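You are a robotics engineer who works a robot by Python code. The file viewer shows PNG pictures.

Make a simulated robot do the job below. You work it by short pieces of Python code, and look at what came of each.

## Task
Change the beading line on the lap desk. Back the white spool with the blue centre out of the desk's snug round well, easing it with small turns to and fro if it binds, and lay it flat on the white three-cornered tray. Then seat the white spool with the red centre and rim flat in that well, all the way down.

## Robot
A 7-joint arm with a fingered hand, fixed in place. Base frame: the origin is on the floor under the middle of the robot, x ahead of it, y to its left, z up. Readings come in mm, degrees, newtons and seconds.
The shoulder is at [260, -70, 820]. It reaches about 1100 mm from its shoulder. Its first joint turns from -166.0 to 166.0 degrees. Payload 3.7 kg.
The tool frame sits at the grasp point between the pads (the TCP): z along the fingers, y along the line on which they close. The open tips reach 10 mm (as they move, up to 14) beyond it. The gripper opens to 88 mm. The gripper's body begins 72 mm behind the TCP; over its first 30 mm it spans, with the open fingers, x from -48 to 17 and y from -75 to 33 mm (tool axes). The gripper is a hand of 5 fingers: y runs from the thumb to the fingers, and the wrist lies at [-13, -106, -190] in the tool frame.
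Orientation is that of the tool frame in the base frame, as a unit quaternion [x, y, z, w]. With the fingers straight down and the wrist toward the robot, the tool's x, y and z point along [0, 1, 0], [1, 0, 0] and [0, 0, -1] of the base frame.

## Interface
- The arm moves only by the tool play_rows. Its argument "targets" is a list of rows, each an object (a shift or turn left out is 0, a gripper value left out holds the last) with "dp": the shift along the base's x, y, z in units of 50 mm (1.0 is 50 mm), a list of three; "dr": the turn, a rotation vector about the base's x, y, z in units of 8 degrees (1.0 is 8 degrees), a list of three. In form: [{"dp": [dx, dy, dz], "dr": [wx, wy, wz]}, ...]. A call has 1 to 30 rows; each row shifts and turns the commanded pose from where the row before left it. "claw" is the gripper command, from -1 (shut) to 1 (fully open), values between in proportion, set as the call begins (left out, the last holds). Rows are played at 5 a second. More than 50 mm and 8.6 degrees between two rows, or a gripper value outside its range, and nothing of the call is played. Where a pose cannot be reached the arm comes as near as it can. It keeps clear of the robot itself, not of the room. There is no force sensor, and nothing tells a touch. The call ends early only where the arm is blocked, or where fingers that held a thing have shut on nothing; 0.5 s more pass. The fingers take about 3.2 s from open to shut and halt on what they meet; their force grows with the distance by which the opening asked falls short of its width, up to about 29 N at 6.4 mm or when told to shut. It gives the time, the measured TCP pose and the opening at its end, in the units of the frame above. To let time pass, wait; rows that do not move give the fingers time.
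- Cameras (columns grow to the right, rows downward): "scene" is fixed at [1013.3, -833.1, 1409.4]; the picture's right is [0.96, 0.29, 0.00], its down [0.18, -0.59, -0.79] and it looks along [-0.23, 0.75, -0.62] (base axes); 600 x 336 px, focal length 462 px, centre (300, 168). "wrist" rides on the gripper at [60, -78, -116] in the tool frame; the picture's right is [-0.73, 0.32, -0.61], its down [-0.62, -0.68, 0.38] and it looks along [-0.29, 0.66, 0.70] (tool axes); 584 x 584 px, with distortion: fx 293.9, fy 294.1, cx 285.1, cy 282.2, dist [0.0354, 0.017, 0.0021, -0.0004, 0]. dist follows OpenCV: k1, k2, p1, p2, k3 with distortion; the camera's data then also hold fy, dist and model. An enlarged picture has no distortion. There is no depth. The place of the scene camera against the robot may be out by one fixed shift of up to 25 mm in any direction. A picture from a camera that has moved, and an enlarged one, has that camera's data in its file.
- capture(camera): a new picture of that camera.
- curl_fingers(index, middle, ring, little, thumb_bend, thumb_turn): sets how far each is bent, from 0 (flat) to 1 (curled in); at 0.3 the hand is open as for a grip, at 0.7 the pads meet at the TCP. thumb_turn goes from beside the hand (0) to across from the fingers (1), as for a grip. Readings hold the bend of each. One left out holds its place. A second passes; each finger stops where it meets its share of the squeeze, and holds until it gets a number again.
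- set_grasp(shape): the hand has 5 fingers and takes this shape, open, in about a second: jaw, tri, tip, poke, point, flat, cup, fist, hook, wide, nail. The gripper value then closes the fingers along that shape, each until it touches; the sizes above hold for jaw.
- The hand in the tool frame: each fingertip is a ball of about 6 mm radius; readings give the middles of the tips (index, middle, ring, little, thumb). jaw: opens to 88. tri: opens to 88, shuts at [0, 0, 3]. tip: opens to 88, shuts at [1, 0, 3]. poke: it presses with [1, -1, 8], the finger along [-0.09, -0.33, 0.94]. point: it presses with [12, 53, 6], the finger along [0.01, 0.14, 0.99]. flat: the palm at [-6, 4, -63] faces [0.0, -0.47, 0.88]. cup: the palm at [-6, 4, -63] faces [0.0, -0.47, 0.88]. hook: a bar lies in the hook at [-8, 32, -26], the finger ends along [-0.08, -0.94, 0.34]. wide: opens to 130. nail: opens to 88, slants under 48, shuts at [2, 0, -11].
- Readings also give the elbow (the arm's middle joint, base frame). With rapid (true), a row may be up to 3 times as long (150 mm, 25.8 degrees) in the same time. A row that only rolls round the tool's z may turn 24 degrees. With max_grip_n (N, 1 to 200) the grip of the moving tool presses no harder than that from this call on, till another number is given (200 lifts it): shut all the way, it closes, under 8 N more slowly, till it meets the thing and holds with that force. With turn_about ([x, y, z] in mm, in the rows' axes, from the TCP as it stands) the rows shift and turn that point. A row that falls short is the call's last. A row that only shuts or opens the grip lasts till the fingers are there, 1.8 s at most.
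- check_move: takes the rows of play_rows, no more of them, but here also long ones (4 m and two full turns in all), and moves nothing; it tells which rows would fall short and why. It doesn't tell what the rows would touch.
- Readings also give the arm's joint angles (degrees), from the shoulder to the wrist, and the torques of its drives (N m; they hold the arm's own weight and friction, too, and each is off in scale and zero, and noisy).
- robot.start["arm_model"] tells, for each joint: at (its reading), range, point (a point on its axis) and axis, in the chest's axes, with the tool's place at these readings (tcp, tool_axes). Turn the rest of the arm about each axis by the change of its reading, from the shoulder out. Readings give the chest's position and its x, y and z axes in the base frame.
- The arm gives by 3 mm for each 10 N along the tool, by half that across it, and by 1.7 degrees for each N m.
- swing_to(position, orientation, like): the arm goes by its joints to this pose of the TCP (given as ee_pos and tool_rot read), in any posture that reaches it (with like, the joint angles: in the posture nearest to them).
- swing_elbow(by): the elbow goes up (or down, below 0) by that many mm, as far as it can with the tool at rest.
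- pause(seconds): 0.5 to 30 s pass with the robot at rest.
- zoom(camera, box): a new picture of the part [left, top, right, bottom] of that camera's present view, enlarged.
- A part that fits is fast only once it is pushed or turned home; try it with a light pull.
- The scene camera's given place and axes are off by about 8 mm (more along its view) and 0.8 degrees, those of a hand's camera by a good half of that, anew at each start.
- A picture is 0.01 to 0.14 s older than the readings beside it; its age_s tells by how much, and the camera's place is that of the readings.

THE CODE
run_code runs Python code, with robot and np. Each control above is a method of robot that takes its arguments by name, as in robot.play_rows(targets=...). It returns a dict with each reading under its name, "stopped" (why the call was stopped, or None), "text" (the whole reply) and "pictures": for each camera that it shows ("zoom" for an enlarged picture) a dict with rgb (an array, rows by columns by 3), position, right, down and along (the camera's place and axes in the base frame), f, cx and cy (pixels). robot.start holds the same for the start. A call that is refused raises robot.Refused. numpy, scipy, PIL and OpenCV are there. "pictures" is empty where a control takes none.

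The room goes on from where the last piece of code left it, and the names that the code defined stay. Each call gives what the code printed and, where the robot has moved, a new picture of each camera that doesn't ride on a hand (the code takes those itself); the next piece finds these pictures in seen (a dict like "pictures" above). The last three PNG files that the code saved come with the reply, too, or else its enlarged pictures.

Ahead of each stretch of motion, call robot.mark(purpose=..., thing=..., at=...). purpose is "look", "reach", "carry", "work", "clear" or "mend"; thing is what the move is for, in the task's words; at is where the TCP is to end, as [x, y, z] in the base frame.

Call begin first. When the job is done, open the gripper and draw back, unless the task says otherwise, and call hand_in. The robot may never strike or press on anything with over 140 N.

Request:
begin()

```text
The code runs in /workdir/runs/start0.
time: 0.0
ee_pos: [290.9, -424.2, 1013.3]
tool_rot: [0.707, 0.707, 0.0, 0.001]
gripper_width: 87.6
shape: jaw
bend: [0.3, 0.3, 0.3, 0.3, 0.3, 0.97]
fingertips: [[5.1, 49.3, 1.7], [-8.7, 50.2, 3.2], [-23.9, 50.2, 0.0], [-35.8, 47.7, -15.7], [0.1, -49.7, 1.0]]
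joint angles: [91.9, -9.3, -8.4, 116.6, 35.4, 81.9, -108.1]
joint torques: [0.49, -6.99, 0.58, -8.47, 0.93, 0.22, 0.22]
elbow: [258.0, -34.2, 1285.9]
chest position: [260.3, -1.9, 818.5]
chest axes: [[1.0, -0.0002, -0.0007], [0.0002, 1.0, 0.0006], [0.0007, -0.0006, 1.0]]
at 0 s; pictures: scene
```

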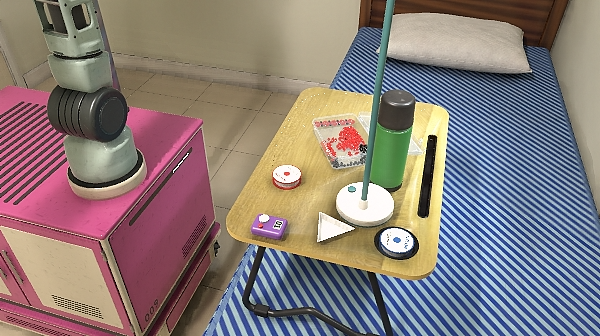

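```python
import json
from PIL import Image
s=robot.start
for k,v in s.items():
    if k!='pictures': print(k, v)
p=s['pictures']['scene']
print({k:v for k,v in p.items() if k!='rgb'})
z1=robot.zoom(camera='scene',box=[210,70,470,290])
z2=robot.zoom(camera='scene',box=[355,205,440,275])
z3=robot.zoom(camera='scene',box=[250,150,330,205])
for z in (z1,z2,z3):
    p=z['pictures']['zoom']
    print({k:v for k,v in p.items() if k!='rgb'}, p['rgb'].shape)
```

```text
stopped None
text time: 0.0
ee_pos: [290.9, -424.2, 1013.3]
tool_rot: [0.707, 0.707, 0.0, 0.001]
gripper_width: 87.6
shape: jaw
bend: [0.3, 0.3, 0.3, 0.3, 0.3, 0.97]
fingertips: [[5.1, 49.3, 1.7], [-8.7, 50.2, 3.2], [-23.9, 50.2, 0.0], [-35.8, 47.7, -15.7], [0.1, -49.7, 1.0]]
joint angles: [91.9, -9.3, -8.4, 116.6, 35.4, 81.9, -108.1]
joint torques: [0.49, -6.99, 0.58, -8.47, 0.93, 0.22, 0.22]
elbow: [258.0, -34.2, 1285.9]
chest position: [260.3, -1.9, 818.5]
chest axes: [[1.0, -0.0002, -0.0007], [0.0002, 1.0, 0.0006], [0.0007, -0.0006, 1.0]]
time 0.0
ee_pos [290.9, -424.2, 1013.3]
tool_rot [0.707, 0.707, 0.0, 0.001]
gripper_width 87.6
shape jaw
bend [0.3, 0.3, 0.3, 0.3, 0.3, 0.97]
fingertips [[5.1, 49.3, 1.7], [-8.7, 50.2, 3.2], [-23.9, 50.2, 0.0], [-35.8, 47.7, -15.7], [0.1, -49.7, 1.0]]
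joint angles [91.9, -9.3, -8.4, 116.6, 35.4, 81.9, -108.1]
joint torques [0.49, -6.99, 0.58, -8.47, 0.93, 0.22, 0.22]
elbow [258.0, -34.2, 1285.9]
chest position [260.3, -1.9, 818.5]
chest axes [[1.0, -0.0002, -0.0007], [0.0002, 1.0, 0.0006], [0.0007, -0.0006, 1.0]]
arm_model {'at': [91.86, -9.34, -8.42, 116.56, 35.38, 81.92, -108.12], 'range': [[-164.0, 164.0], [-84.0, 118.0], [-147.0, 147.0], [2.0, 147.0], [-164.0, 164.0], [-115.0, 115.0], [-172.0, 172.0]], 'point': [[-0.4, -69.6, -159.4], [-0.5, -69.5, 0.6], [0.1, -46.7, 138.6], [-5.8, -34.1, 467.5], [-30.4, -170.7, 468.1], [-75.8, -435.4, 384.5], [-33.6, -435.5, 328.6]], 'axis': [[0.0007, -0.0006, -1.0], [0.9995, -0.0325, 0.0007], [0.0046, 0.1629, 0.9866], [0.984, -0.1765, 0.0245], [-0.1614, -0.9411, -0.2971], [0.7585, -0.3109, 0.5727], [0.6024, -0.0006, -0.7982]], 'slides': [False, False, False, False, False, False, False], 'tcp': [30.3, -423.0, 194.8], 'tool_axes': [[0.0003, 1.0, -0.0006], [1.0, -0.0003, 0.0007], [0.0007, -0.0006, -1.0]]}
{'position': array([1013.3, -833.1, 1409.4]), 'right': array([0.9571, 0.2897, 0.    ]), 'down': array([ 0.1791, -0.5918, -0.7859]), 'along': array([-0.2277,  0.7522, -0.6183]), 'f': 461.6, 'cx': 300.0, 'cy': 168.0, 'age_s': 0.025}
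{'position': array([1013.3, -833.1, 1409.4]), 'right': array([0.9571, 0.2897, 0.    ]), 'down': array([ 0.1791, -0.5918, -0.7859]), 'along': array([-0.2277,  0.7522, -0.6183]), 'f': 705.0, 'cx': 238.9, 'cy': 149.7, 'age_s': 0.025} (336, 600, 3)
{'position': array([1013.3, -833.1, 1409.4]), 'right': array([0.9571, 0.2897, 0.    ]), 'down': array([ 0.1791, -0.5918, -0.7859]), 'along': array([-0.2277,  0.7522, -0.6183]), 'f': 2215.6, 'cx': -168.0, 'cy': -177.6, 'age_s': 0.025} (336, 600, 3)
{'position': array([1013.3, -833.1, 1409.4]), 'right': array([0.9571, 0.2897, 0.    ]), 'down': array([ 0.1791, -0.5918, -0.7859]), 'along': array([-0.2277,  0.7522, -0.6183]), 'f': 2819.8, 'cx': 361.1, 'cy': 110.0, 'age_s': 0.025} (336, 600, 3)
at 0 s; pictures: 002_zoom.png, 003_zoom.png, 004_zoom.png
```

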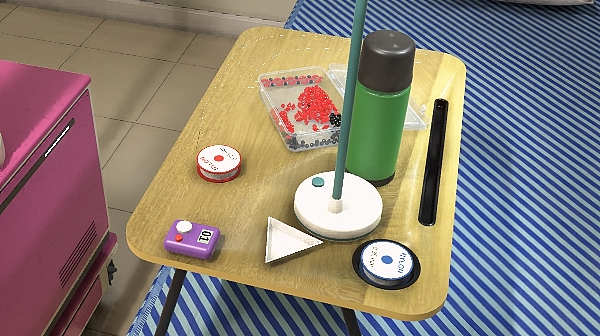

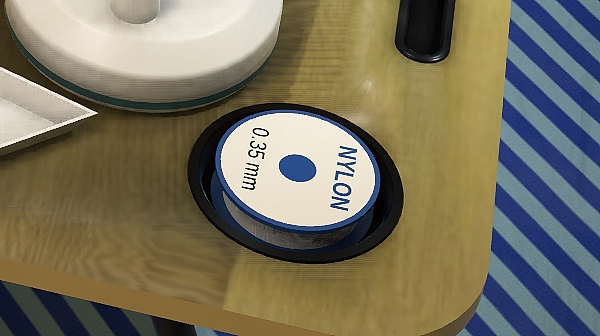

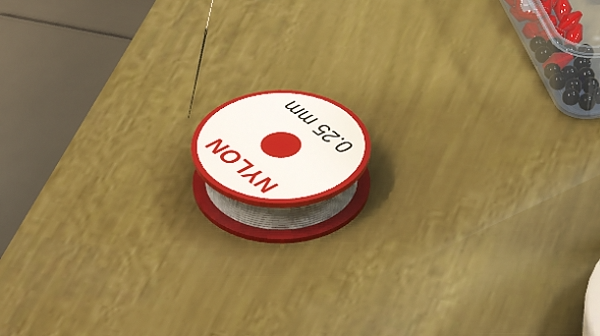

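```python
w=robot.capture(camera='wrist')
p=w['pictures']['wrist']; W0=p
print({k:v for k,v in p.items() if k!='rgb'}, p['rgb'].shape)
Image.fromarray(p['rgb']).resize((1168,1168),Image.LANCZOS).save('w0.png')
z4=robot.zoom(camera='scene',box=[300,175,410,255])
Image.fromarray(z4['pictures']['zoom']['rgb']).resize((1200,672),Image.LANCZOS).save('z4.png')
z5=robot.zoom(camera='scene',box=[367,220,427,265])
Image.fromarray(z5['pictures']['zoom']['rgb']).resize((1200,672),Image.LANCZOS).save('z5.png')
```

```text
{'position': array([ 213.4, -362.2, 1128.5]), 'right': array([ 0.3222, -0.7265,  0.6069]), 'down': array([-0.6817, -0.6229, -0.3837]), 'along': array([ 0.6568, -0.2901, -0.6961]), 'f': 293.9, 'cx': 285.1, 'cy': 282.2, 'fy': 294.1, 'dist': array([ 0.0354,  0.017 ,  0.0021, -0.0004,  0.    ]), 'model': 'radial', 'age_s': 0.052} (584, 584, 3)
at 0 s; pictures: w0.png, z4.png, z5.png
```

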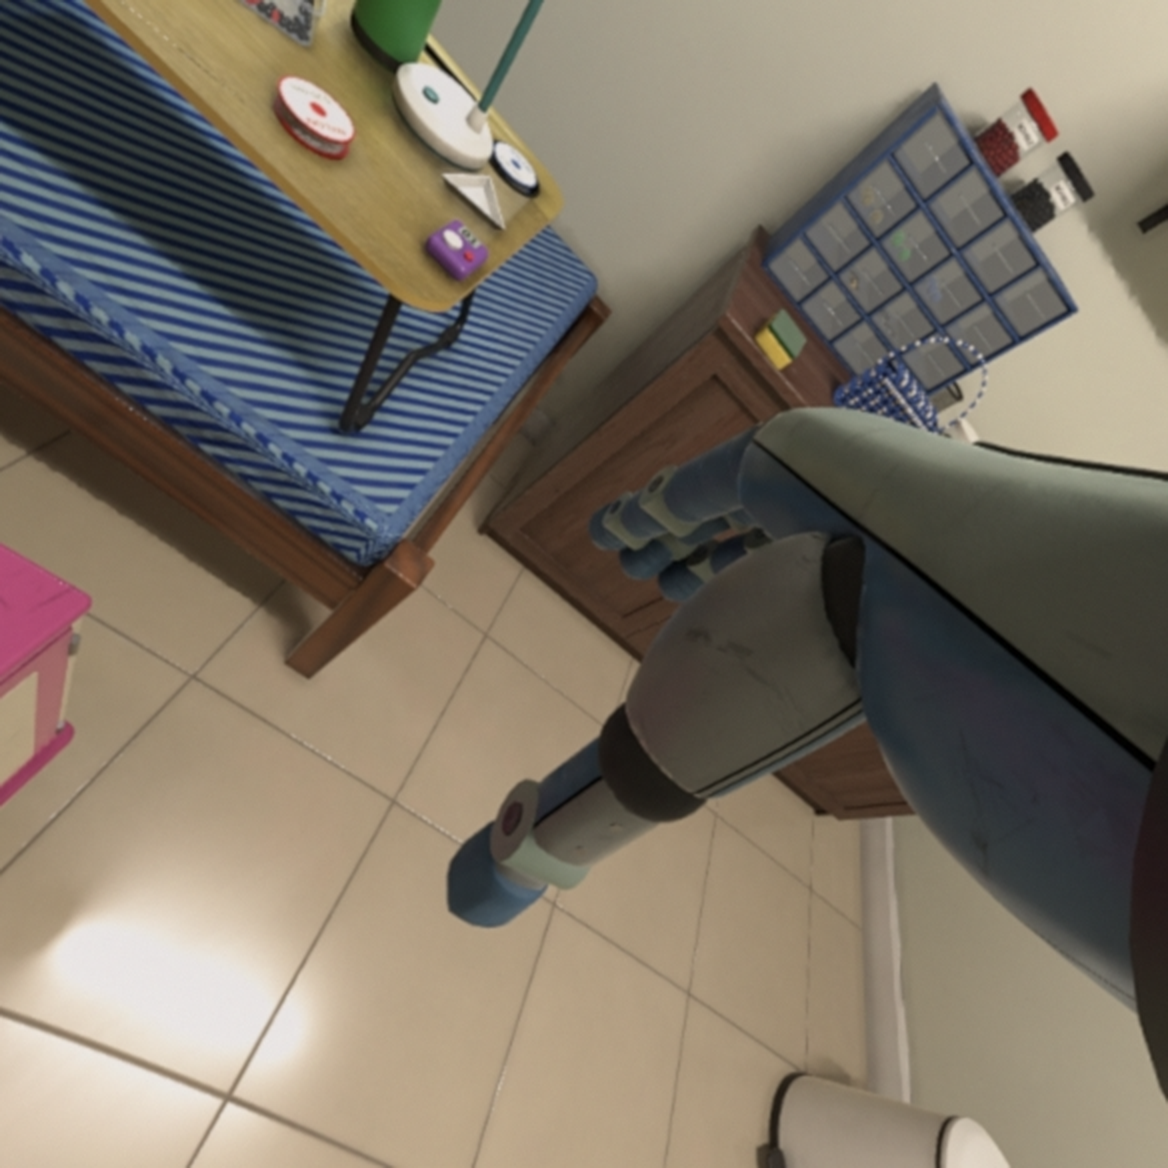

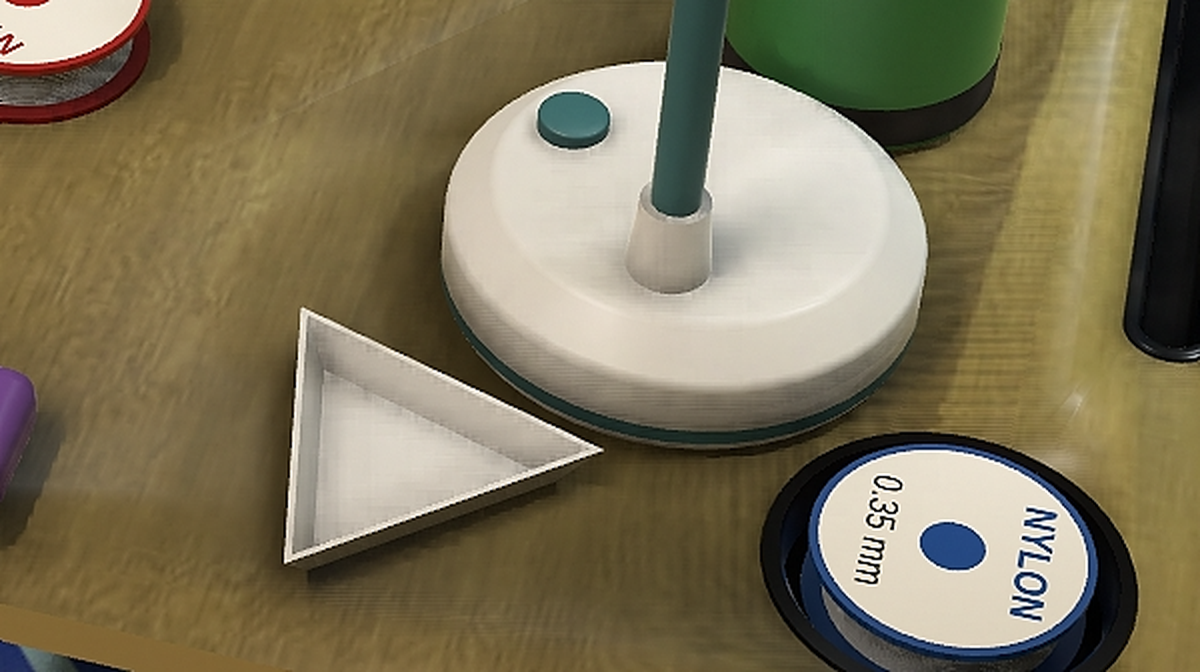

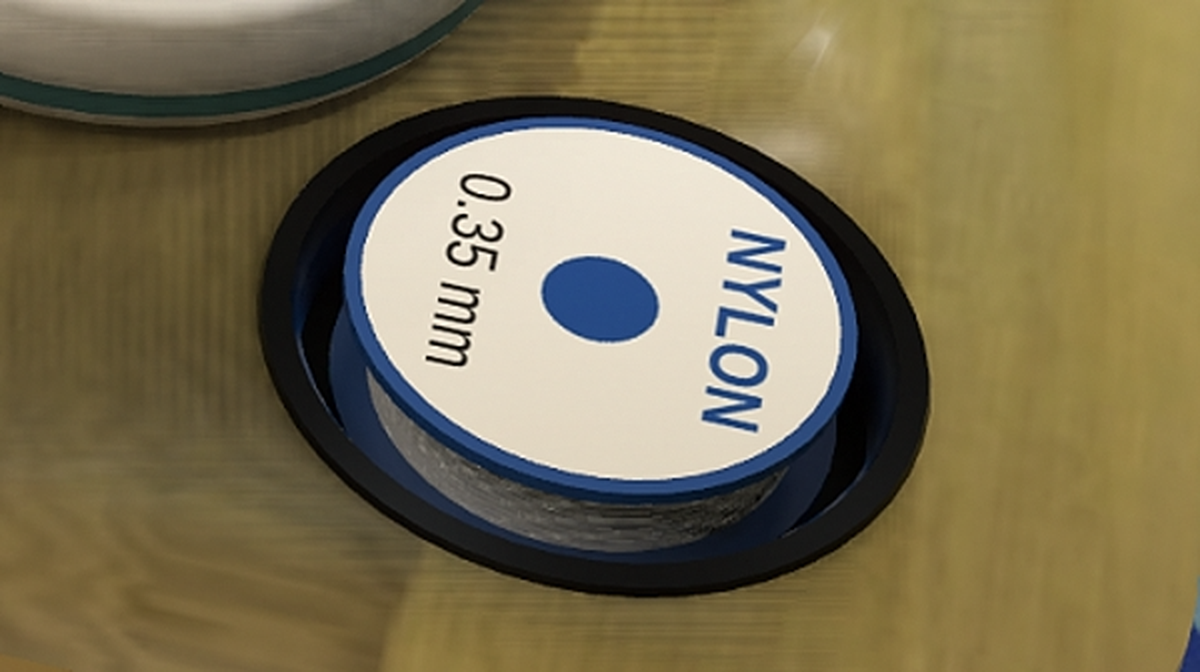

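```python
zw1=robot.zoom(camera='wrist',box=[190,20,300,130])
zw2=robot.zoom(camera='wrist',box=[110,10,210,110])
for i,z in enumerate((zw1,zw2)):
    p=z['pictures']['zoom']
    print({k:v for k,v in p.items() if k!='rgb'}, p['rgb'].shape)
    Image.fromarray(p['rgb']).resize((1168,1168),Image.LANCZOS).save(f'zw{i}.png')
z6=robot.zoom(camera='scene',box=[280,0,480,200])
Image.fromarray(z6['pictures']['zoom']['rgb']).resize((1200,672),Image.LANCZOS).save('z6.png')
```

```text
{'position': array([ 213.4, -362.2, 1128.5]), 'right': array([ 0.3222, -0.7265,  0.6069]), 'down': array([-0.6817, -0.6229, -0.3837]), 'along': array([ 0.6568, -0.2901, -0.6961]), 'f': 1580.0, 'cx': 504.3, 'cy': 1379.2, 'age_s': 0.052} (584, 584, 3)
{'position': array([ 213.4, -362.2, 1128.5]), 'right': array([ 0.3222, -0.7265,  0.6069]), 'down': array([-0.6817, -0.6229, -0.3837]), 'along': array([ 0.6568, -0.2901, -0.6961]), 'f': 1751.5, 'cx': 1014.0, 'cy': 1572.8, 'age_s': 0.052} (584, 584, 3)
at 0 s; pictures: zw0.png, zw1.png, z6.png
```

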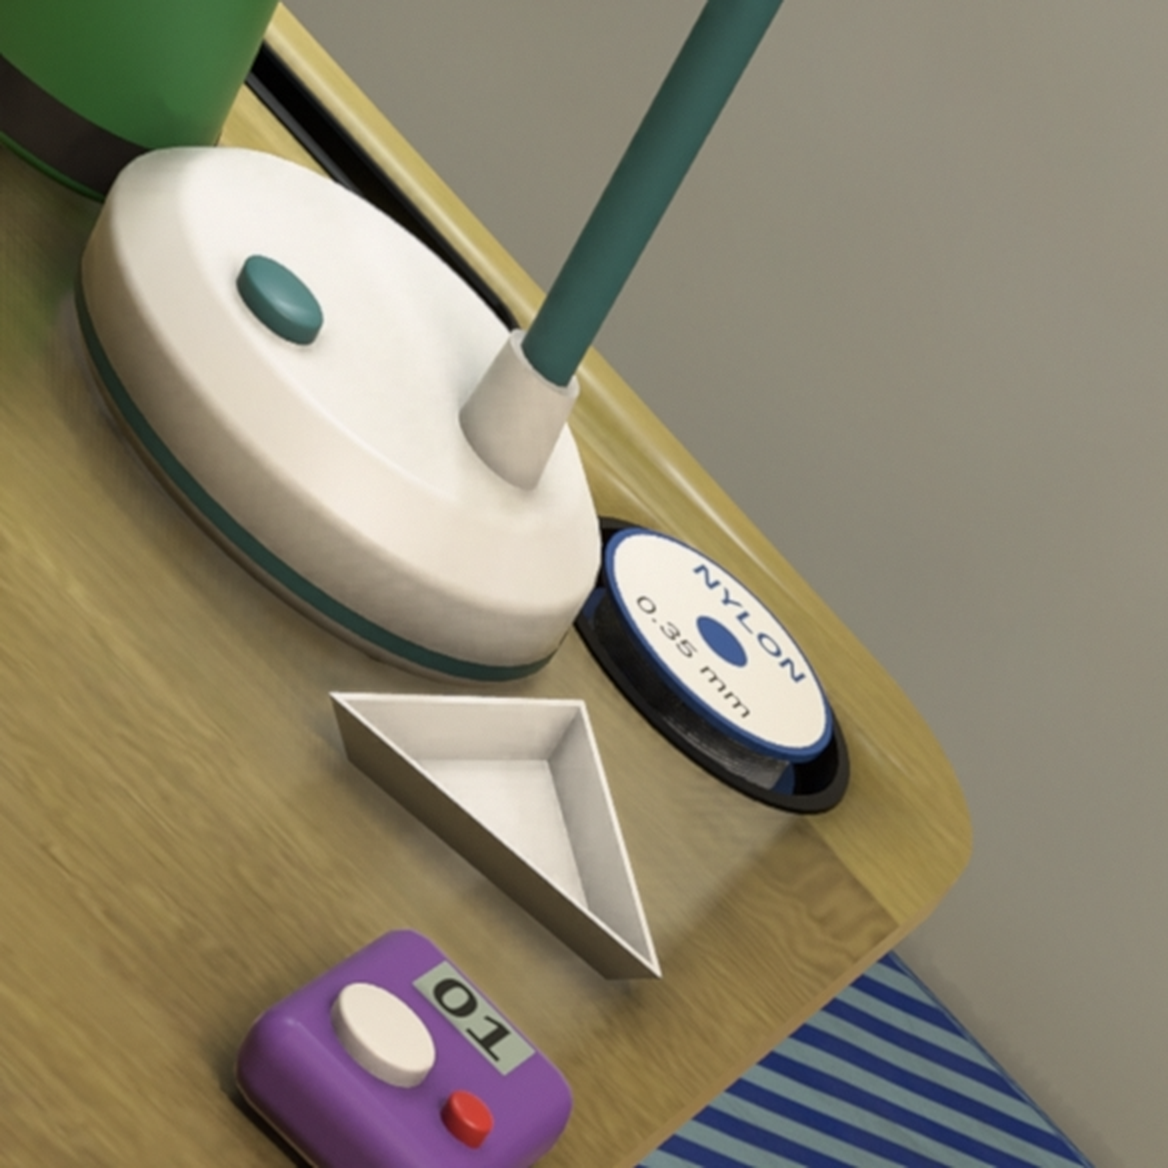

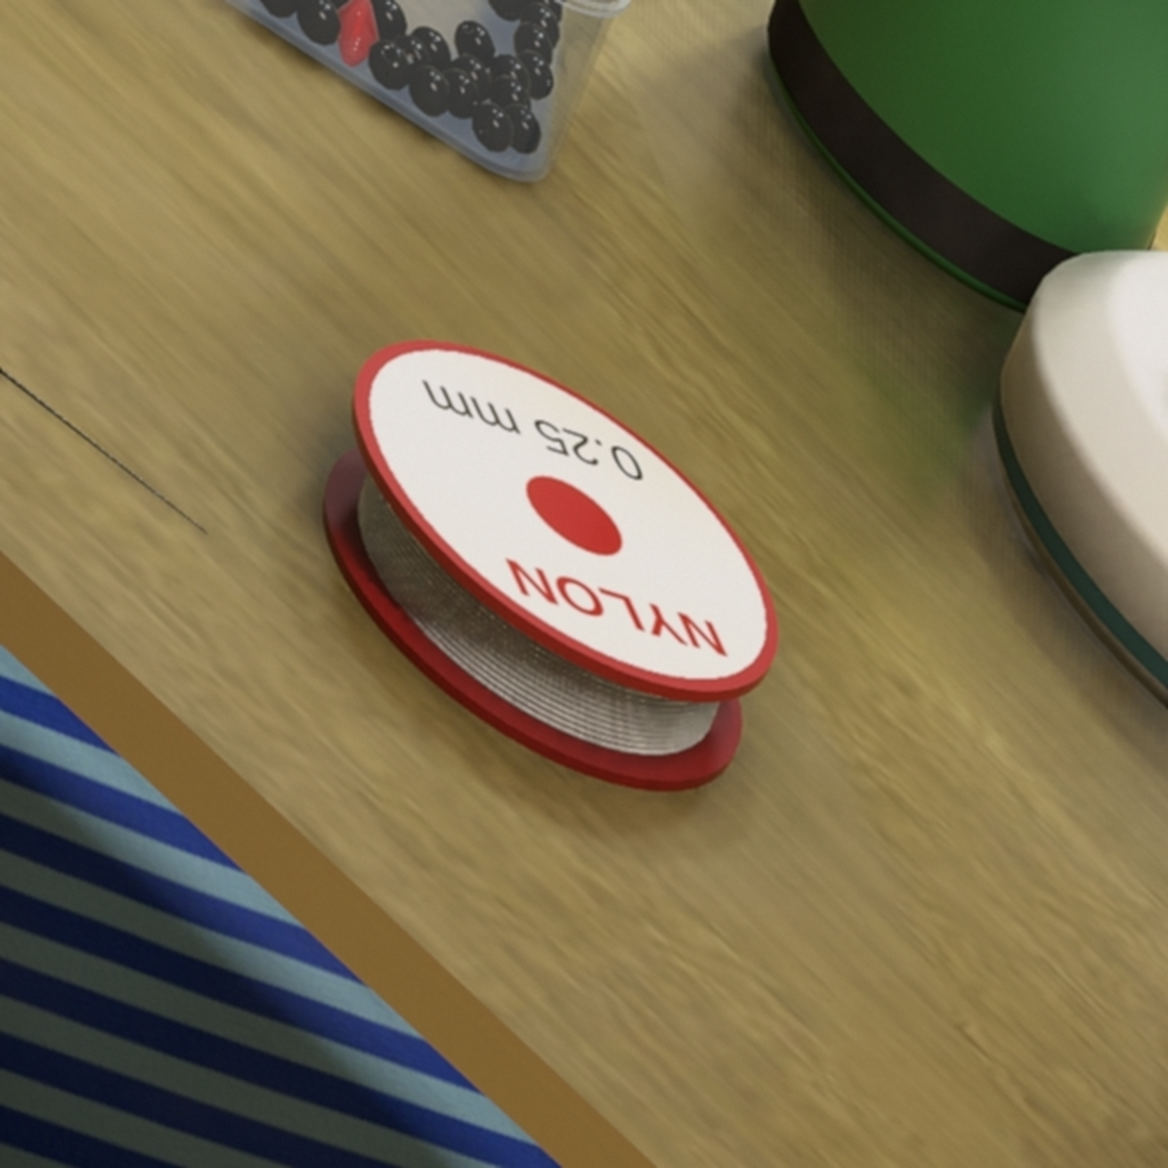

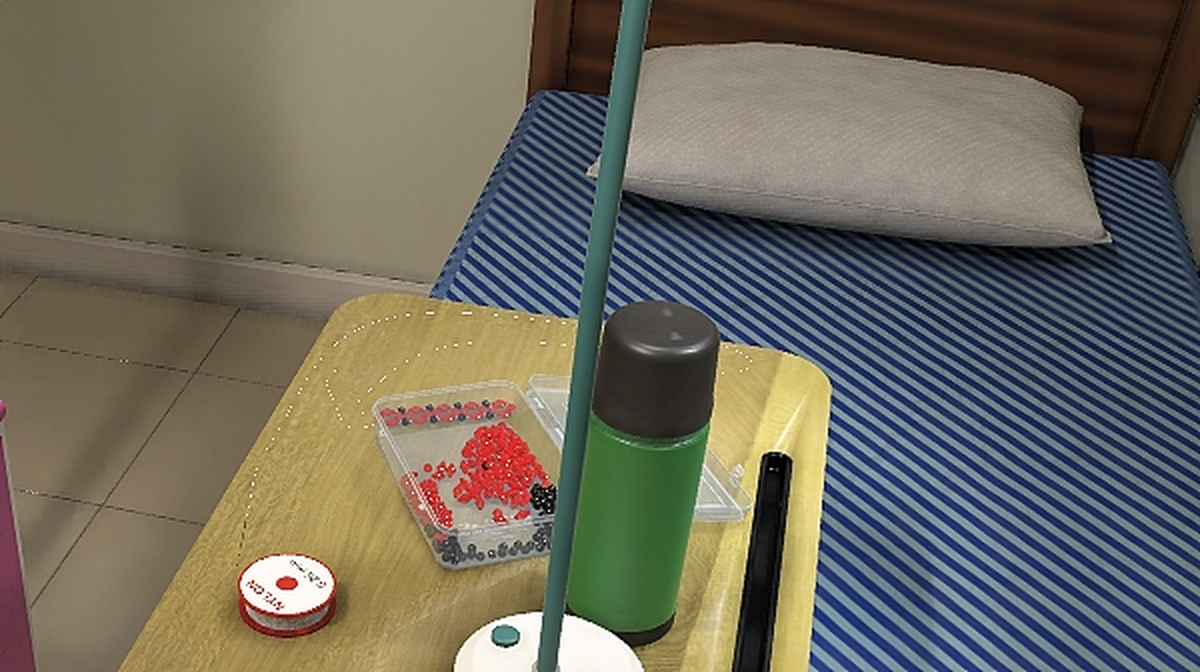

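```python
import cv2
from scipy.spatial.transform import Rotation as R
from scipy.optimize import least_squares
def P(z):
    d=z['pictures']; return d[list(d.keys())[0]]
def ray(p,u,v,sc=1):
    u=(u+0.5)/sc-0.5; v=(v+0.5)/sc-0.5
    if 'dist' in p:
        K=np.array([[p['f'],0,p['cx']],[0,p['fy'],p['cy']],[0,0,1.]])
        x,y=cv2.undistortPoints(np.array([[[u,v]]],float),K,np.array(p['dist']))[0,0]
    else:
        x=(u-p['cx'])/p['f']; y=(v-p['cy'])/p['f']
    d=np.array(p['along'])+x*np.array(p['right'])+y*np.array(p['down'])
    return np.array(p['position'],float), d/np.linalg.norm(d)
def proj(p,X,sc=1):
    X=np.atleast_2d(X)-p['position']
    c=np.stack([X@p['right'],X@p['down'],X@p['along']],1)
    if 'dist' in p:
        K=np.array([[p['f'],0,p['cx']],[0,p['fy'],p['cy']],[0,0,1.]])
        uv=cv2.projectPoints(c,np.zeros(3),np.zeros(3),K,np.array(p['dist']))[0][:,0]
    else:
        uv=c[:,:2]/c[:,2:]*p['f']+[p['cx'],p['cy']]
    return (uv+0.5)*sc-0.5
def tri(*rays):
    A=np.zeros((3,3));b=np.zeros(3)
    for o,d in rays:
        M=np.eye(3)-np.outer(d,d);A+=M;b+=M@o
    X=np.linalg.solve(A,b)
    return X,[np.round((X-o)-d*((X-o)@d),1) for o,d in rays]
def onz(r,z):
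    o,d=r; return o+d*(z-o[2])/d[2]
np.set_printoptions(precision=2,suppress=True,linewidth=160)
pairs={
 'blue':(ray(P(z5),600,299,2),ray(P(zw1),722,641,2)),
 'red':(ray(P(z3),281,145),ray(P(zw2),574,515,2)),
 'trayA':(ray(P(z4),302,308,2),ray(P(zw1),331,692,2)),
 'trayB':(ray(P(z4),603,451,2),ray(P(zw1),584,701,2)),
 'trayC':(ray(P(z4),285,564,2),ray(P(zw1),661,976,2)),
 'lampbtn':(ray(P(z4),574,115,2),ray(P(zw1),284,295,2)),
 'stembase':(ray(P(z4),676,203,2),ray(P(zw1),546,362,2)),
 'needle':(ray(P(z3),189,117),ray(P(zw2),206,532,2)),
}
T={}
for k,v in pairs.items():
    X,e=tri(*v);T[k]=X;print(k,X,e)
for a,b in(('trayA','trayB'),('trayB','trayC'),('trayA','trayC')):print(np.linalg.norm(T[a]-T[b]))
zb=T['blue'][2]
print(np.linalg.norm(onz(ray(P(z5),345,270,2),zb)-onz(ray(P(z5),857,328,2),zb)))
print(np.linalg.norm(onz(ray(P(z3),192,145),T['red'][2])-onz(ray(P(z3),371,145),T['red'][2])))
```

```text
blue [1013.47 -216.08  767.93] [array([-1. , -3.6, -3.5]), array([1. , 3.6, 3.5])]
red [ 761.86 -105.32  782.73] [array([-0.7, -3.2, -3.4]), array([0.7, 3.2, 3.4])]
trayA [ 856.8  -189.17  773.84] [array([-0.9, -3.2, -3. ]), array([0.9, 3.2, 3. ])]
trayB [ 933.77 -213.7   772.55] [array([-0.9, -3.4, -3.2]), array([0.9, 3.4, 3.2])]
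trayC [ 873.69 -266.64  772.67] [array([-0.9, -2.9, -2.4]), array([0.9, 2.9, 2.4])]
lampbtn [ 908.36 -132.84  798.65] [array([-0.8, -3.7, -4.1]), array([0.8, 3.7, 4.1])]
stembase [ 939.45 -172.98  814.04] [array([-0.7, -3.3, -3.6]), array([0.7, 3.3, 3.6])]
needle [717.78 -79.97 765.86] [array([-0.7, -3.3, -3.5]), array([0.7, 3.3, 3.5])]
80.79940953110875
80.07992919196832
79.30664800088104
63.45581987800167
63.338719138421276
at 0 s; pictures: none, as the robot has not moved
```

```python
def circfit(pts):
    pts=np.array(pts)[:,:2]
    A=np.c_[2*pts,np.ones(len(pts))];b=(pts**2).sum(1)
    s=np.linalg.lstsq(A,b,rcond=None)[0];r=np.sqrt(s[2]+s[0]**2+s[1]**2)
    return s[:2],r,np.std(np.linalg.norm(pts-s[:2],axis=1)-r)
def cf(p,uv,z,sc=2): return circfit([onz(ray(p,u,v,sc),z) for u,v in uv])
ring=[(258,300),(275,215),(340,148),(440,107),(545,96),(700,120),(800,175),(880,255),(930,380),(905,475),(820,555),(660,592),(500,560),(380,495),(290,400)]
for z in (764,762,760,758,756): print('ring',z,cf(P(z5),ring,z))
top=[(345,270),(370,190),(450,135),(560,118),(700,150),(800,225),(857,330),(830,415),(750,475),(640,490),(520,465),(420,400),(365,335)]
print('top',cf(P(z5),top,zb))
low=[(329,370),(335,325),(345,425),(836,425),(820,490),(785,530)]
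for z in (754,752,750,748): print('low',z,cf(P(z5),low,z))
lb=[(443,280),(470,350),(550,410),(630,440),(710,450),(800,435),(870,395),(910,345)]
for z in (764,762,760): print('lampbase',z,cf(P(z4),lb,z))
lb2=[(76,300),(100,390),(180,505),(280,595),(380,655),(480,682),(545,668)]
for z in (764,762,760): print('lampbase w',z,cf(P(zw1),lb2,z-3.5))
# red spool thickness
lowr=[(194,195),(210,222),(245,239),(283,243),(320,237),(352,220),(369,195)]
for z in (766,764,762,760): print('lowred',z,cf(P(z3),lowr,z,1))
# stem
S0=robot.start['pictures']['scene']
for h in (814,900,1000,1100,1150,1200): print(h,proj(P(z6),[939.45,-172.98+3.3,h+3.6],2),proj(W0,[939.45,-172.98-3.3,h-3.6],2))
print((T['trayA']+T['trayB']+T['trayC'])/3)
```

```text
ring 764 (array([1014.3 , -211.08]), np.float64(41.62967376463707), np.float64(0.5367848707771201))
ring 762 (array([1014.3 , -209.15]), np.float64(41.75867802174132), np.float64(0.5384482884119988))
ring 760 (array([1014.31, -207.22]), np.float64(41.88768227884097), np.float64(0.5401117060469129))
ring 758 (array([1014.31, -205.29]), np.float64(42.016686535920314), np.float64(0.5417751236817901))
ring 756 (array([1014.31, -203.37]), np.float64(42.14569079299887), np.float64(0.5434385413166704))
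top (array([1014.38, -208.94]), np.float64(31.39777524664913), np.float64(0.6303633522644531))
low 754 (array([1014.3 , -211.38]), np.float64(31.680222618450344), np.float64(0.10944868466074556))
low 752 (array([1014.3 , -209.48]), np.float64(31.776897084738806), np.float64(0.1097826751541906))
low 750 (array([1014.31, -207.59]), np.float64(31.873571551062774), np.float64(0.1101166656476574))
low 748 (array([1014.31, -205.69]), np.float64(31.970246017358082), np.float64(0.11045065614112255))
lampbase 764 (array([ 939.14, -136.41]), np.float64(57.23065882516468), np.float64(0.3544483840902389))
lampbase 762 (array([ 938.91, -134.25]), np.float64(57.40800824821659), np.float64(0.35554676767916105))
lampbase 760 (array([ 938.68, -132.09]), np.float64(57.585357671255046), np.float64(0.35664515126814544))
lampbase w 764 (array([ 939.28, -147.93]), np.float64(55.54202011990703), np.float64(0.6920339905069194))
lampbase w 762 (array([ 943.22, -146.77]), np.float64(55.843878924922805), np.float64(0.6957950448030554))
lampbase w 760 (array([ 947.17, -145.6 ]), np.float64(56.14573772990526), np.float64(0.6995560990994586))
lowred 766 (array([ 761.74, -100.18]), np.float64(31.620883818310624), np.float64(0.1385738437966369))
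lowred 764 (array([760.96, -97.91]), np.float64(31.719176898229495), np.float64(0.13900459867338308))
lowred 762 (array([760.18, -95.63]), np.float64(31.817469978131637), np.float64(0.1394353535501323))
lowred 760 (array([759.4 , -93.35]), np.float64(31.915763058058953), np.float64(0.13986610842688235))
814 [[545.41 669.12]] [[482.56 108.78]]
900 [[559.13 549.31]] [[526.77  22.18]]
1000 [[577.46 389.1 ]] [[ 593.06 -112.6 ]]
1100 [[599.02 200.78]] [[ 687.29 -315.61]]
1150 [[611.28  93.67]] [[ 753.81 -466.71]]
1200 [[624.72 -23.75]] [[ 844.72 -681.22]]
[ 888.09 -223.17  773.02]
at 0 s; pictures: none, as the robot has not moved
```

```python
def gam(a,g=0.45): return (255*(a/255.)**g).astype(np.uint8)
Image.fromarray(gam(P(z5)['rgb'][30:320,110:490])).resize((380*4,290*4),Image.BICUBIC).save('a.png')
Image.fromarray(gam(P(zw1)['rgb'][245:420,275:450])).resize((175*7,175*7),Image.BICUBIC).save('b.png')
```

```text
at 0 s; pictures: a.png, b.png
```

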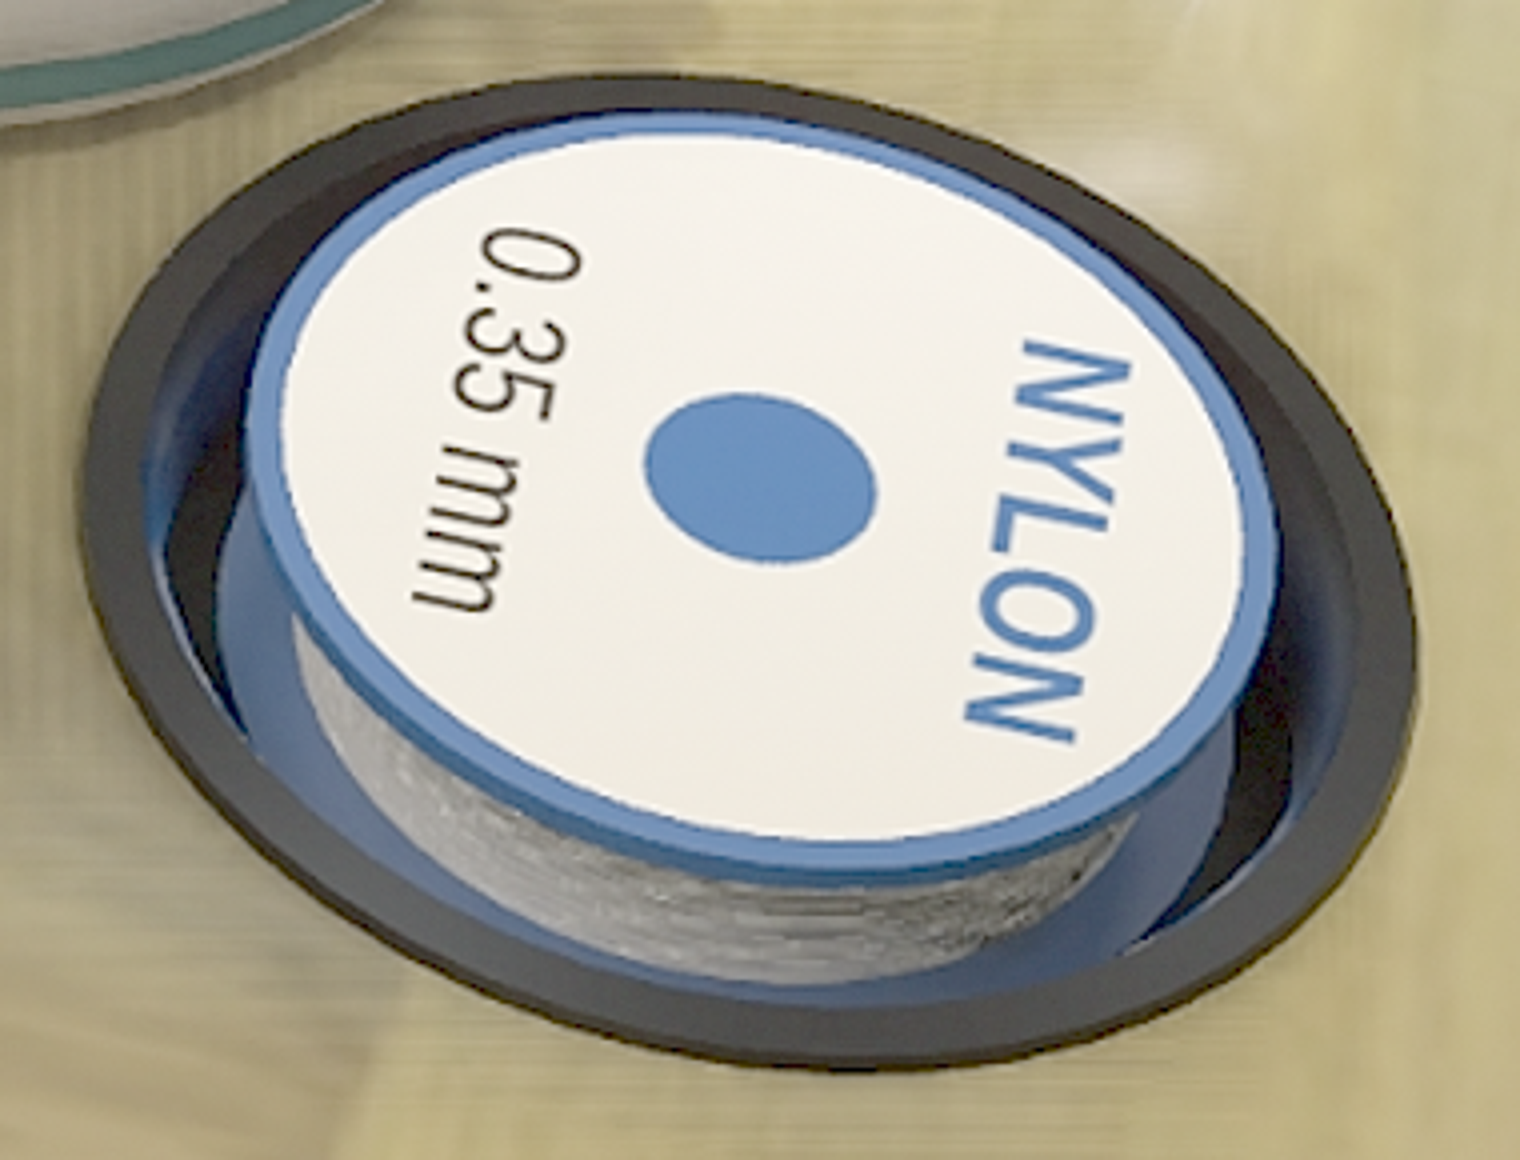

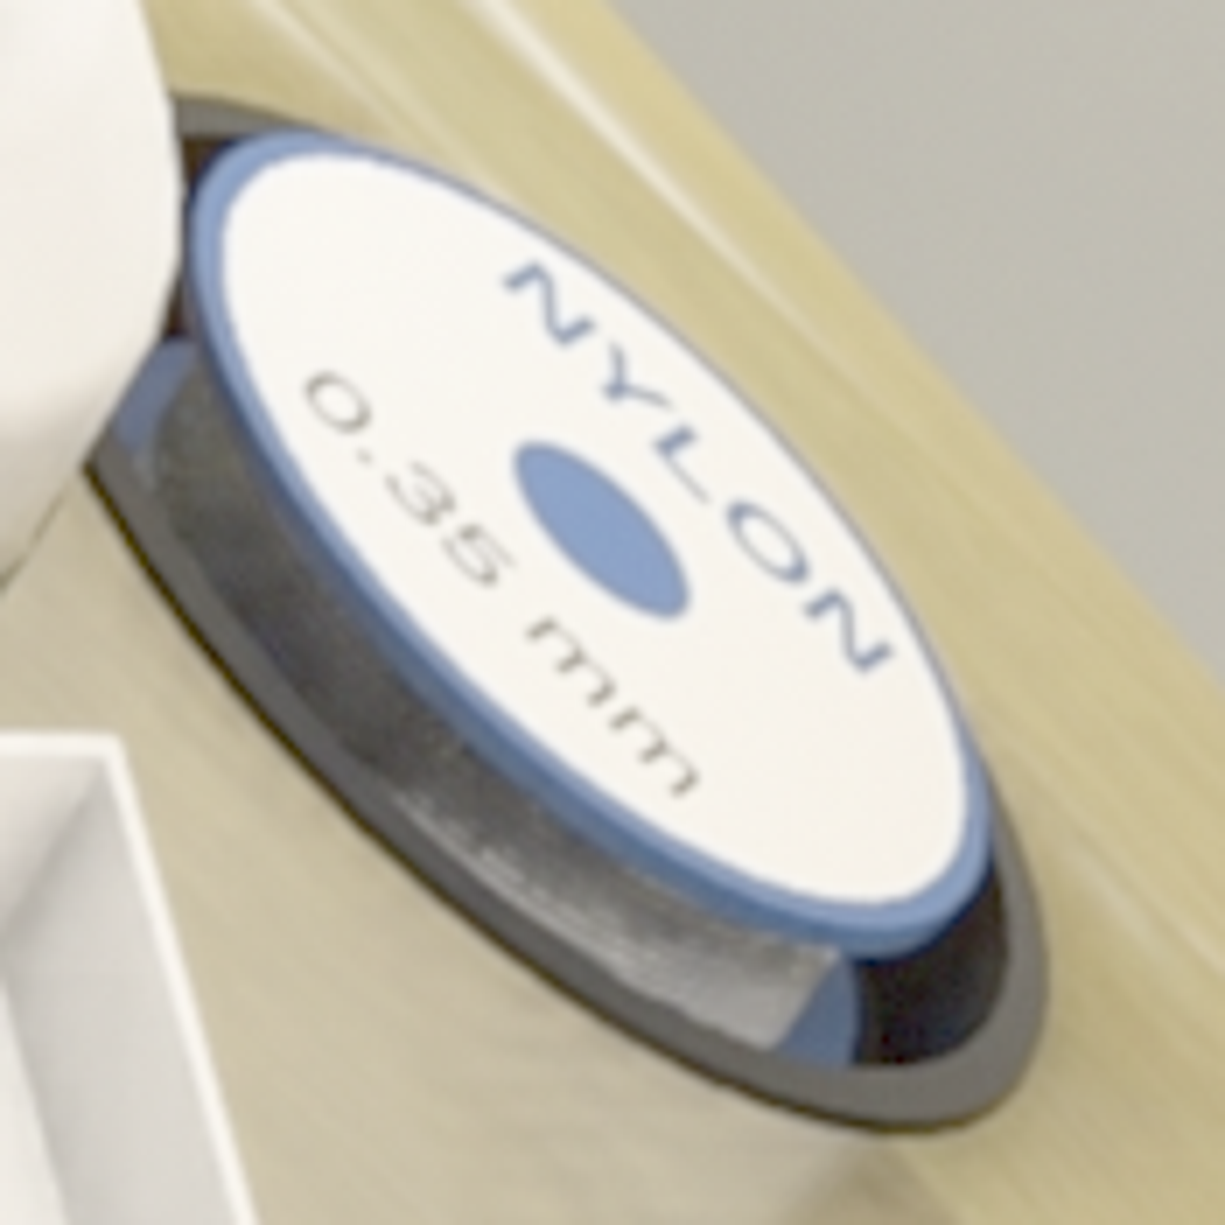

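```python
def A(u,v): return ray(P(z5),u+110*4,v+30*4,4)
def B(u,v): return ray(P(zw1),u+275*7,v+245*7,7)
def cfr(f,uv,z): return circfit([onz(f(u,v),z) for u,v in uv])
print('ctr',onz(A(760,478),771.4),onz(B(602,530),764.4))
print('label',cfr(A,[(282,420),(680,133),(1243,550),(850,840),(400,690),(1100,262),(400,213),(1130,758)],771.4))
print('flange',cfr(A,[(247,420),(680,111),(1279,550),(850,867)],771.4))
for z in (766,765,764,763): print(z,'ring out',cfr(A,[(79,500),(650,73),(1419,650),(870,1058)],z),'in',cfr(A,[(141,480),(640,108),(1355,650),(850,1008),(250,748),(1125,955)],z))
for z in (756,755,754): print(z,'low',cfr(A,[(217,610),(245,490),(247,735),(1235,740),(1195,870),(1135,940)],z))
for z in (759,758,757,756): print(z,'w ring in',cfr(B,[(185,137),(108,440),(400,800),(620,975),(770,1048),(880,1066),(1007,960),(995,860)],z))
am=robot.start['arm_model']
CP=np.array(robot.start['chest position']);CA=np.array(robot.start['chest axes']).T
def fk(q):
    pts=[np.array(p,float) for p in am['point']];ax=[np.array(a,float) for a in am['axis']]
    tcp=np.array(am['tcp'],float);Rt=np.array(am['tool_axes']).T
    for i in range(7):
        r=R.from_rotvec(ax[i]/np.linalg.norm(ax[i])*np.radians(q[i]-am['at'][i])).as_matrix();o=pts[i]
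        for j in range(i+1,7):
            pts[j]=o+r@(pts[j]-o);ax[j]=r@ax[j]
        tcp=o+r@(tcp-o);Rt=r@Rt
    return np.array([CP+CA@p for p in pts]),CP+CA@tcp,CA@Rt
print(fk(am['at']))
R0=R.from_matrix(np.array([[0,1,0],[1,0,0],[0,0,-1.]]).T)
def Ry(th): return R.from_euler('z',th,degrees=True)*R0
def rows_between(p0,r0,p1,r1,n):
    dp=(np.array(p1)-p0)/n/50; dr=np.degrees((r1*r0.inv()).as_rotvec())/n/8
    return [{'dp':dp.tolist(),'dr':dr.tolist()} for _ in range(n)]
p0=np.array(robot.start['ee_pos']);r0=R.from_quat(robot.start['tool_rot'])
for th in (45,60,75):
    rows=rows_between(p0,r0,[990,-280,860],Ry(th),20)+rows_between(np.array([990,-280,860]),Ry(th),[1013,-216,775],Ry(th),5)
    c=robot.check_move(targets=rows);print(th,c['text'])
```

```text
ctr [1014.39 -212.4   771.4 ] [1012.38 -219.66  764.4 ]
label (array([1014.43, -212.28]), np.float64(29.983979351565058), np.float64(0.43024081145404913))
flange (array([1014.42, -212.39]), np.float64(31.818435630120614), np.float64(0.02620434318131934))
766 ring out (array([1014.26, -213.28]), np.float64(41.396404742297875), np.float64(0.013220820800594283)) in (array([1014.34, -212.88]), np.float64(37.70397739323955), np.float64(0.1761952322368994))
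765 ring out (array([1014.26, -212.32]), np.float64(41.4607448180466), np.float64(0.0132413691699303)) in (array([1014.34, -211.92]), np.float64(37.76257853932438), np.float64(0.17646908245799778))
764 ring out (array([1014.26, -211.36]), np.float64(41.52508489382182), np.float64(0.013261917539138031)) in (array([1014.34, -210.95]), np.float64(37.82117968541781), np.float64(0.1767429326790937))
763 ring out (array([1014.26, -210.39]), np.float64(41.58942496958221), np.float64(0.01328246590849041)) in (array([1014.34, -209.99]), np.float64(37.87978083151596), np.float64(0.17701678290008852))
756 low (array([1014.27, -213.45]), np.float64(31.689120014018677), np.float64(0.022691805788584932))
755 low (array([1014.27, -212.5 ]), np.float64(31.737618820266537), np.float64(0.022726534600710033))
754 low (array([1014.27, -211.55]), np.float64(31.786117626515683), np.float64(0.02276126341277198))
759 w ring in (array([1011.46, -219.44]), np.float64(36.840649024015526), np.float64(0.578307102833254))
758 w ring in (array([1013.62, -219.05]), np.float64(36.94035308089644), np.float64(0.5798722100127879))
757 w ring in (array([1015.78, -218.67]), np.float64(37.04005713779662), np.float64(0.5814373171923248))
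756 w ring in (array([1017.94, -218.28]), np.float64(37.13976119469505), np.float64(0.5830024243718621))
(array([[ 259.77,  -71.4 ,  659.06],
       [ 259.79,  -71.4 ,  819.06],
       [ 260.49,  -48.68,  957.07],
       [ 254.82,  -36.28, 1285.98],
       [ 230.19, -172.87, 1286.52],
       [ 184.68, -437.52, 1202.79],
       [ 226.84, -437.59, 1146.86]]), array([ 290.65, -425.02, 1013.02]), array([[ 0.,  1., -0.],
       [ 1., -0., -0.],
       [-0., -0., -1.]]))
45 every row is in reach
fingertips at the last pose, as now bent (base frame): [[1045.0, -177.0, 773.0], [1056.0, -187.0, 772.0], [1066.0, -197.0, 775.0], [1073.0, -207.0, 791.0], [979.0, -251.0, 774.0]]
60 every row is in reach
fingertips at the last pose, as now bent (base frame): [[1034.0, -171.0, 773.0], [1047.0, -177.0, 772.0], [1059.0, -184.0, 775.0], [1069.0, -192.0, 791.0], [989.0, -259.0, 774.0]]
75 every row is in reach
fingertips at the last pose, as now bent (base frame): [[1022.0, -167.0, 773.0], [1036.0, -170.0, 772.0], [1049.0, -173.0, 775.0], [1061.0, -179.0, 791.0], [1001.0, -264.0, 774.0]]
at 0 s; pictures: scene
```

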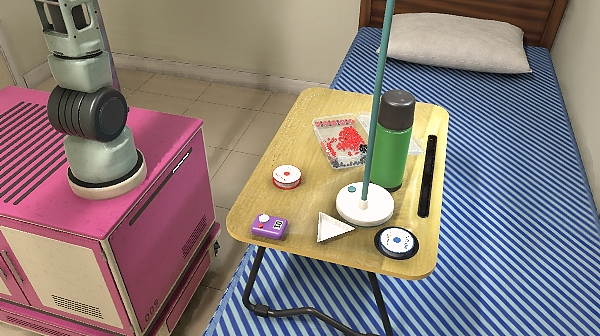

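```python
from math import comb
STEM=np.array([939.5,-173.])
def bez(ps,t):
    n=len(ps)-1; return sum(comb(n,i)*(1-t)**(n-i)*t**i*np.array(p,float) for i,p in enumerate(ps))
def clear(p,r,S=None,rad=6):
    S=STEM if S is None else S
    d=r.inv().apply([S[0]-p[0],S[1]-p[1],0])[:2]
    def box(lo,hi): return np.linalg.norm(np.maximum(np.maximum(np.array(lo)-d,d-np.array(hi)),0))
    return np.array([box([-48,-75],[20,62])-rad, np.linalg.norm(d-[60,-78])-30-rad, np.linalg.norm(d-[-13,-106])-60-rad])
class St: pass
C=St(); C.p=np.array(robot.start['ee_pos'],float); C.r=R.from_quat(robot.start['tool_rot']); C.last=robot.start
def mkrows(poses,p=None,r=None):
    p=C.p if p is None else p; r=C.r if r is None else r; rows=[]
    for q,s in poses:
        rows.append({'dp':((np.array(q)-p)/50).tolist(),'dr':(np.degrees((s*r.inv()).as_rotvec())/8).tolist()});p=np.array(q,float);r=s
    return rows
def show(o):
    print('t',o['time'],'stopped',o['stopped'],'pos',o['ee_pos'],'cmd',C.p,'rot err',np.degrees((R.from_quat(o['tool_rot'])*C.r.inv()).as_rotvec()),'w',o['gripper_width'])
    print('  tips',o['fingertips'],'bend',o['bend']);print('  q',o['joint angles'],'tau',o['joint torques'],'elbow',o['elbow'])
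LOG=[]
def play(poses,**kw):
    o=robot.play_rows(targets=mkrows(poses),**kw)
    C.p=np.array(poses[-1][0],float);C.r=poses[-1][1];C.last=o;LOG.append((C.p.copy(),C.r,o));show(o)
    if o['stopped']: print(o['text'])
    return o
def slerp(a,b,t): return R.from_rotvec((b*a.inv()).as_rotvec()*t)*a
def curve(ps,r1,n,r0=None,rfun=lambda s:s,ease=0.6):
    r0=C.r if r0 is None else r0
    ts=np.linspace(0,1,400);X=np.array([bez(ps,t) for t in ts]);L=np.r_[0,np.cumsum(np.linalg.norm(np.diff(X,axis=0),axis=1))]+np.linspace(0,1e-6,400)
    out=[]
    for i in range(1,n+1):
        u=i/n;s=u-ease*np.sin(2*np.pi*u)/(2*np.pi)
        out.append((bez(ps,np.interp(s*L[-1],L,ts)),slerp(r0,r1,rfun(s))))
    return out
path1=curve([C.p,[620,-420,1000],[860,-375,930],[962,-300,862]],Ry(56),24,ease=0.45)
path2=curve([path1[-1][0],[1000,-262,835],[1013,-216,830],[1013,-216,802]],Ry(60),7,r0=Ry(56))
for p,r in path1+path2: print(p,clear(p,r))
rows=mkrows(path1);print(max(np.linalg.norm(r['dp']) for r in rows))
print(robot.check_move(targets=rows)['text'])
```

```text
[ 307.35 -423.95 1012.58] [609.06 701.13 718.43]
[ 324.7  -423.62 1011.72] [592.8  686.14 702.52]
[ 343.77 -423.16 1010.64] [574.98 669.64 685.03]
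[ 365.28 -422.51 1009.25] [554.94 651.03 665.31]
[ 389.77 -421.61 1007.44] [532.21 629.81 642.87]
[ 417.58 -420.37 1005.1 ] [506.51 605.71 617.41]
[ 448.79 -418.69 1002.09] [477.79 578.63 588.88]
[ 483.27 -416.45  998.29] [446.25 548.71 557.44]
[ 520.64 -413.54  993.56] [412.31 516.28 523.52]
[ 560.28 -409.84  987.83] [376.56 481.88 487.72]
[ 601.45 -405.28  981.04] [339.77 446.21 450.85]
[ 643.24 -399.8   973.22] [302.82 410.06 413.83]
[ 684.7  -393.39  964.45] [266.61 374.31 377.61]
[ 724.91 -386.12  954.87] [232.05 339.78 343.11]
[ 762.99 -378.07  944.7 ] [199.97 307.25 311.14]
[ 798.22 -369.43  934.19] [171.07 277.32 282.28]
[ 830.08 -360.39  923.62] [145.89 250.4  256.87]
[ 858.27 -351.2   913.28] [124.73 226.68 234.99]
[ 882.74 -342.07  903.38] [107.65 206.1  216.46]
[ 903.68 -333.19  894.07] [ 94.43 188.43 200.9 ]
[ 921.48 -324.63  885.42] [ 84.64 173.27 187.82]
[ 936.7  -316.39  877.33] [ 77.71 160.09 176.65]
[ 949.99 -308.28  869.63] [ 73.03 148.31 166.8 ]
[ 962. -300.  862.] [ 70.14 137.27 157.66]
[ 967.12 -294.68  858.39] [ 68.46 130.68 152.01]
[ 976.03 -284.34  852.17] [ 66.42 118.37 141.4 ]
[ 988.7  -266.77  843.21] [ 65.83  98.54 124.22]
[1001.19 -244.89  832.94] [ 64.18  75.16 103.91]
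[1009.46 -226.2   821.58] [61.33 56.06 87.3 ]
[1012.57 -217.43  810.04] [59.5  47.53 79.83]
[1013. -216.  802.] [59.15 46.42 78.82]
0.8573299975123804
every row is in reach
fingertips at the last pose, as now bent (base frame): [[985.0, -256.0, 861.0], [998.0, -263.0, 860.0], [1009.0, -271.0, 863.0], [1019.0, -280.0, 879.0], [934.0, -341.0, 862.0]]
at 0 s; pictures: scene
```

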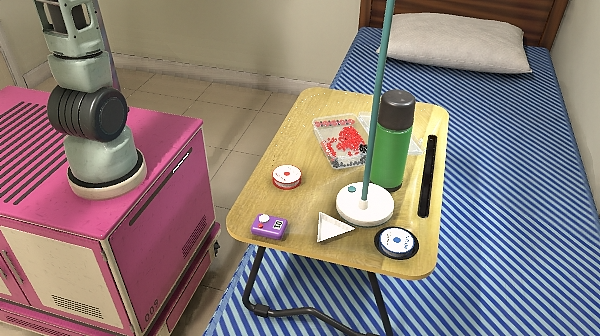

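```python
robot.mark(purpose='reach',thing='white spool with the blue centre',at=[1013,-216,774])
o=robot.set_grasp(shape='tri');show(o)
path1=curve([C.p,[540,-420,1003],[730,-395,960],[855,-350,912]],Ry(46),19,ease=0.45)
o=play(path1,claw=0.75)
W1=P(robot.capture(camera='wrist'));O1=o
Image.fromarray(W1['rgb']).resize((1168,1168),Image.LANCZOS).save('w1.png')
for k in T: print(k,proj(W1,T[k],2))
```

```text
t 0.9 stopped None pos [291.4, -423.8, 1013.5] cmd [ 290.9 -424.2 1013.3] rot err [0.16 0.16 0.  ] w 86.6
  tips [[7.0, 48.8, 1.6], [-7.9, 50.7, 2.8], [-21.3, -5.8, -41.5], [-31.5, -7.4, -46.6], [0.1, -49.7, 1.0]] bend [0.31, 0.3, 0.92, 0.93, 0.3, 0.97]
  q [91.8, -9.4, -8.4, 116.6, 35.4, 81.9, -108.0] tau [0.2, -6.91, 0.53, -8.81, 0.86, 0.2, 0.21] elbow [258.0, -34.2, 1285.9]
t 5.8 stopped None pos [855.1, -348.3, 912.8] cmd [ 855. -350.  912.] rot err [ 0.15  0.06 -0.16] w 75.3
  tips [[6.4, 43.9, 3.0], [-7.3, 45.2, 3.5], [-20.6, -5.6, -46.9], [-30.6, -7.4, -51.6], [0.0, -44.0, 2.2]] bend [0.36, 0.35, 0.95, 0.96, 0.37, 0.98]
  q [50.7, 27.6, 23.4, 86.1, 29.0, 62.0, -89.0] tau [0.7, -24.28, 3.1, -8.34, 0.92, 0.09, 0.19] elbow [430.4, -253.3, 1216.9]
blue [[560.07 502.6 ]]
red [[ 18.76 201.78]]
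trayA [[310.17 433.63]]
trayB [[458.04 488.97]]
trayC [[372.7  579.75]]
lampbtn [[406.22 331.56]]
stembase [[486.29 387.32]]
needle [[-176.58  122.3 ]]
at 6 s; pictures: scene, w1.png
```

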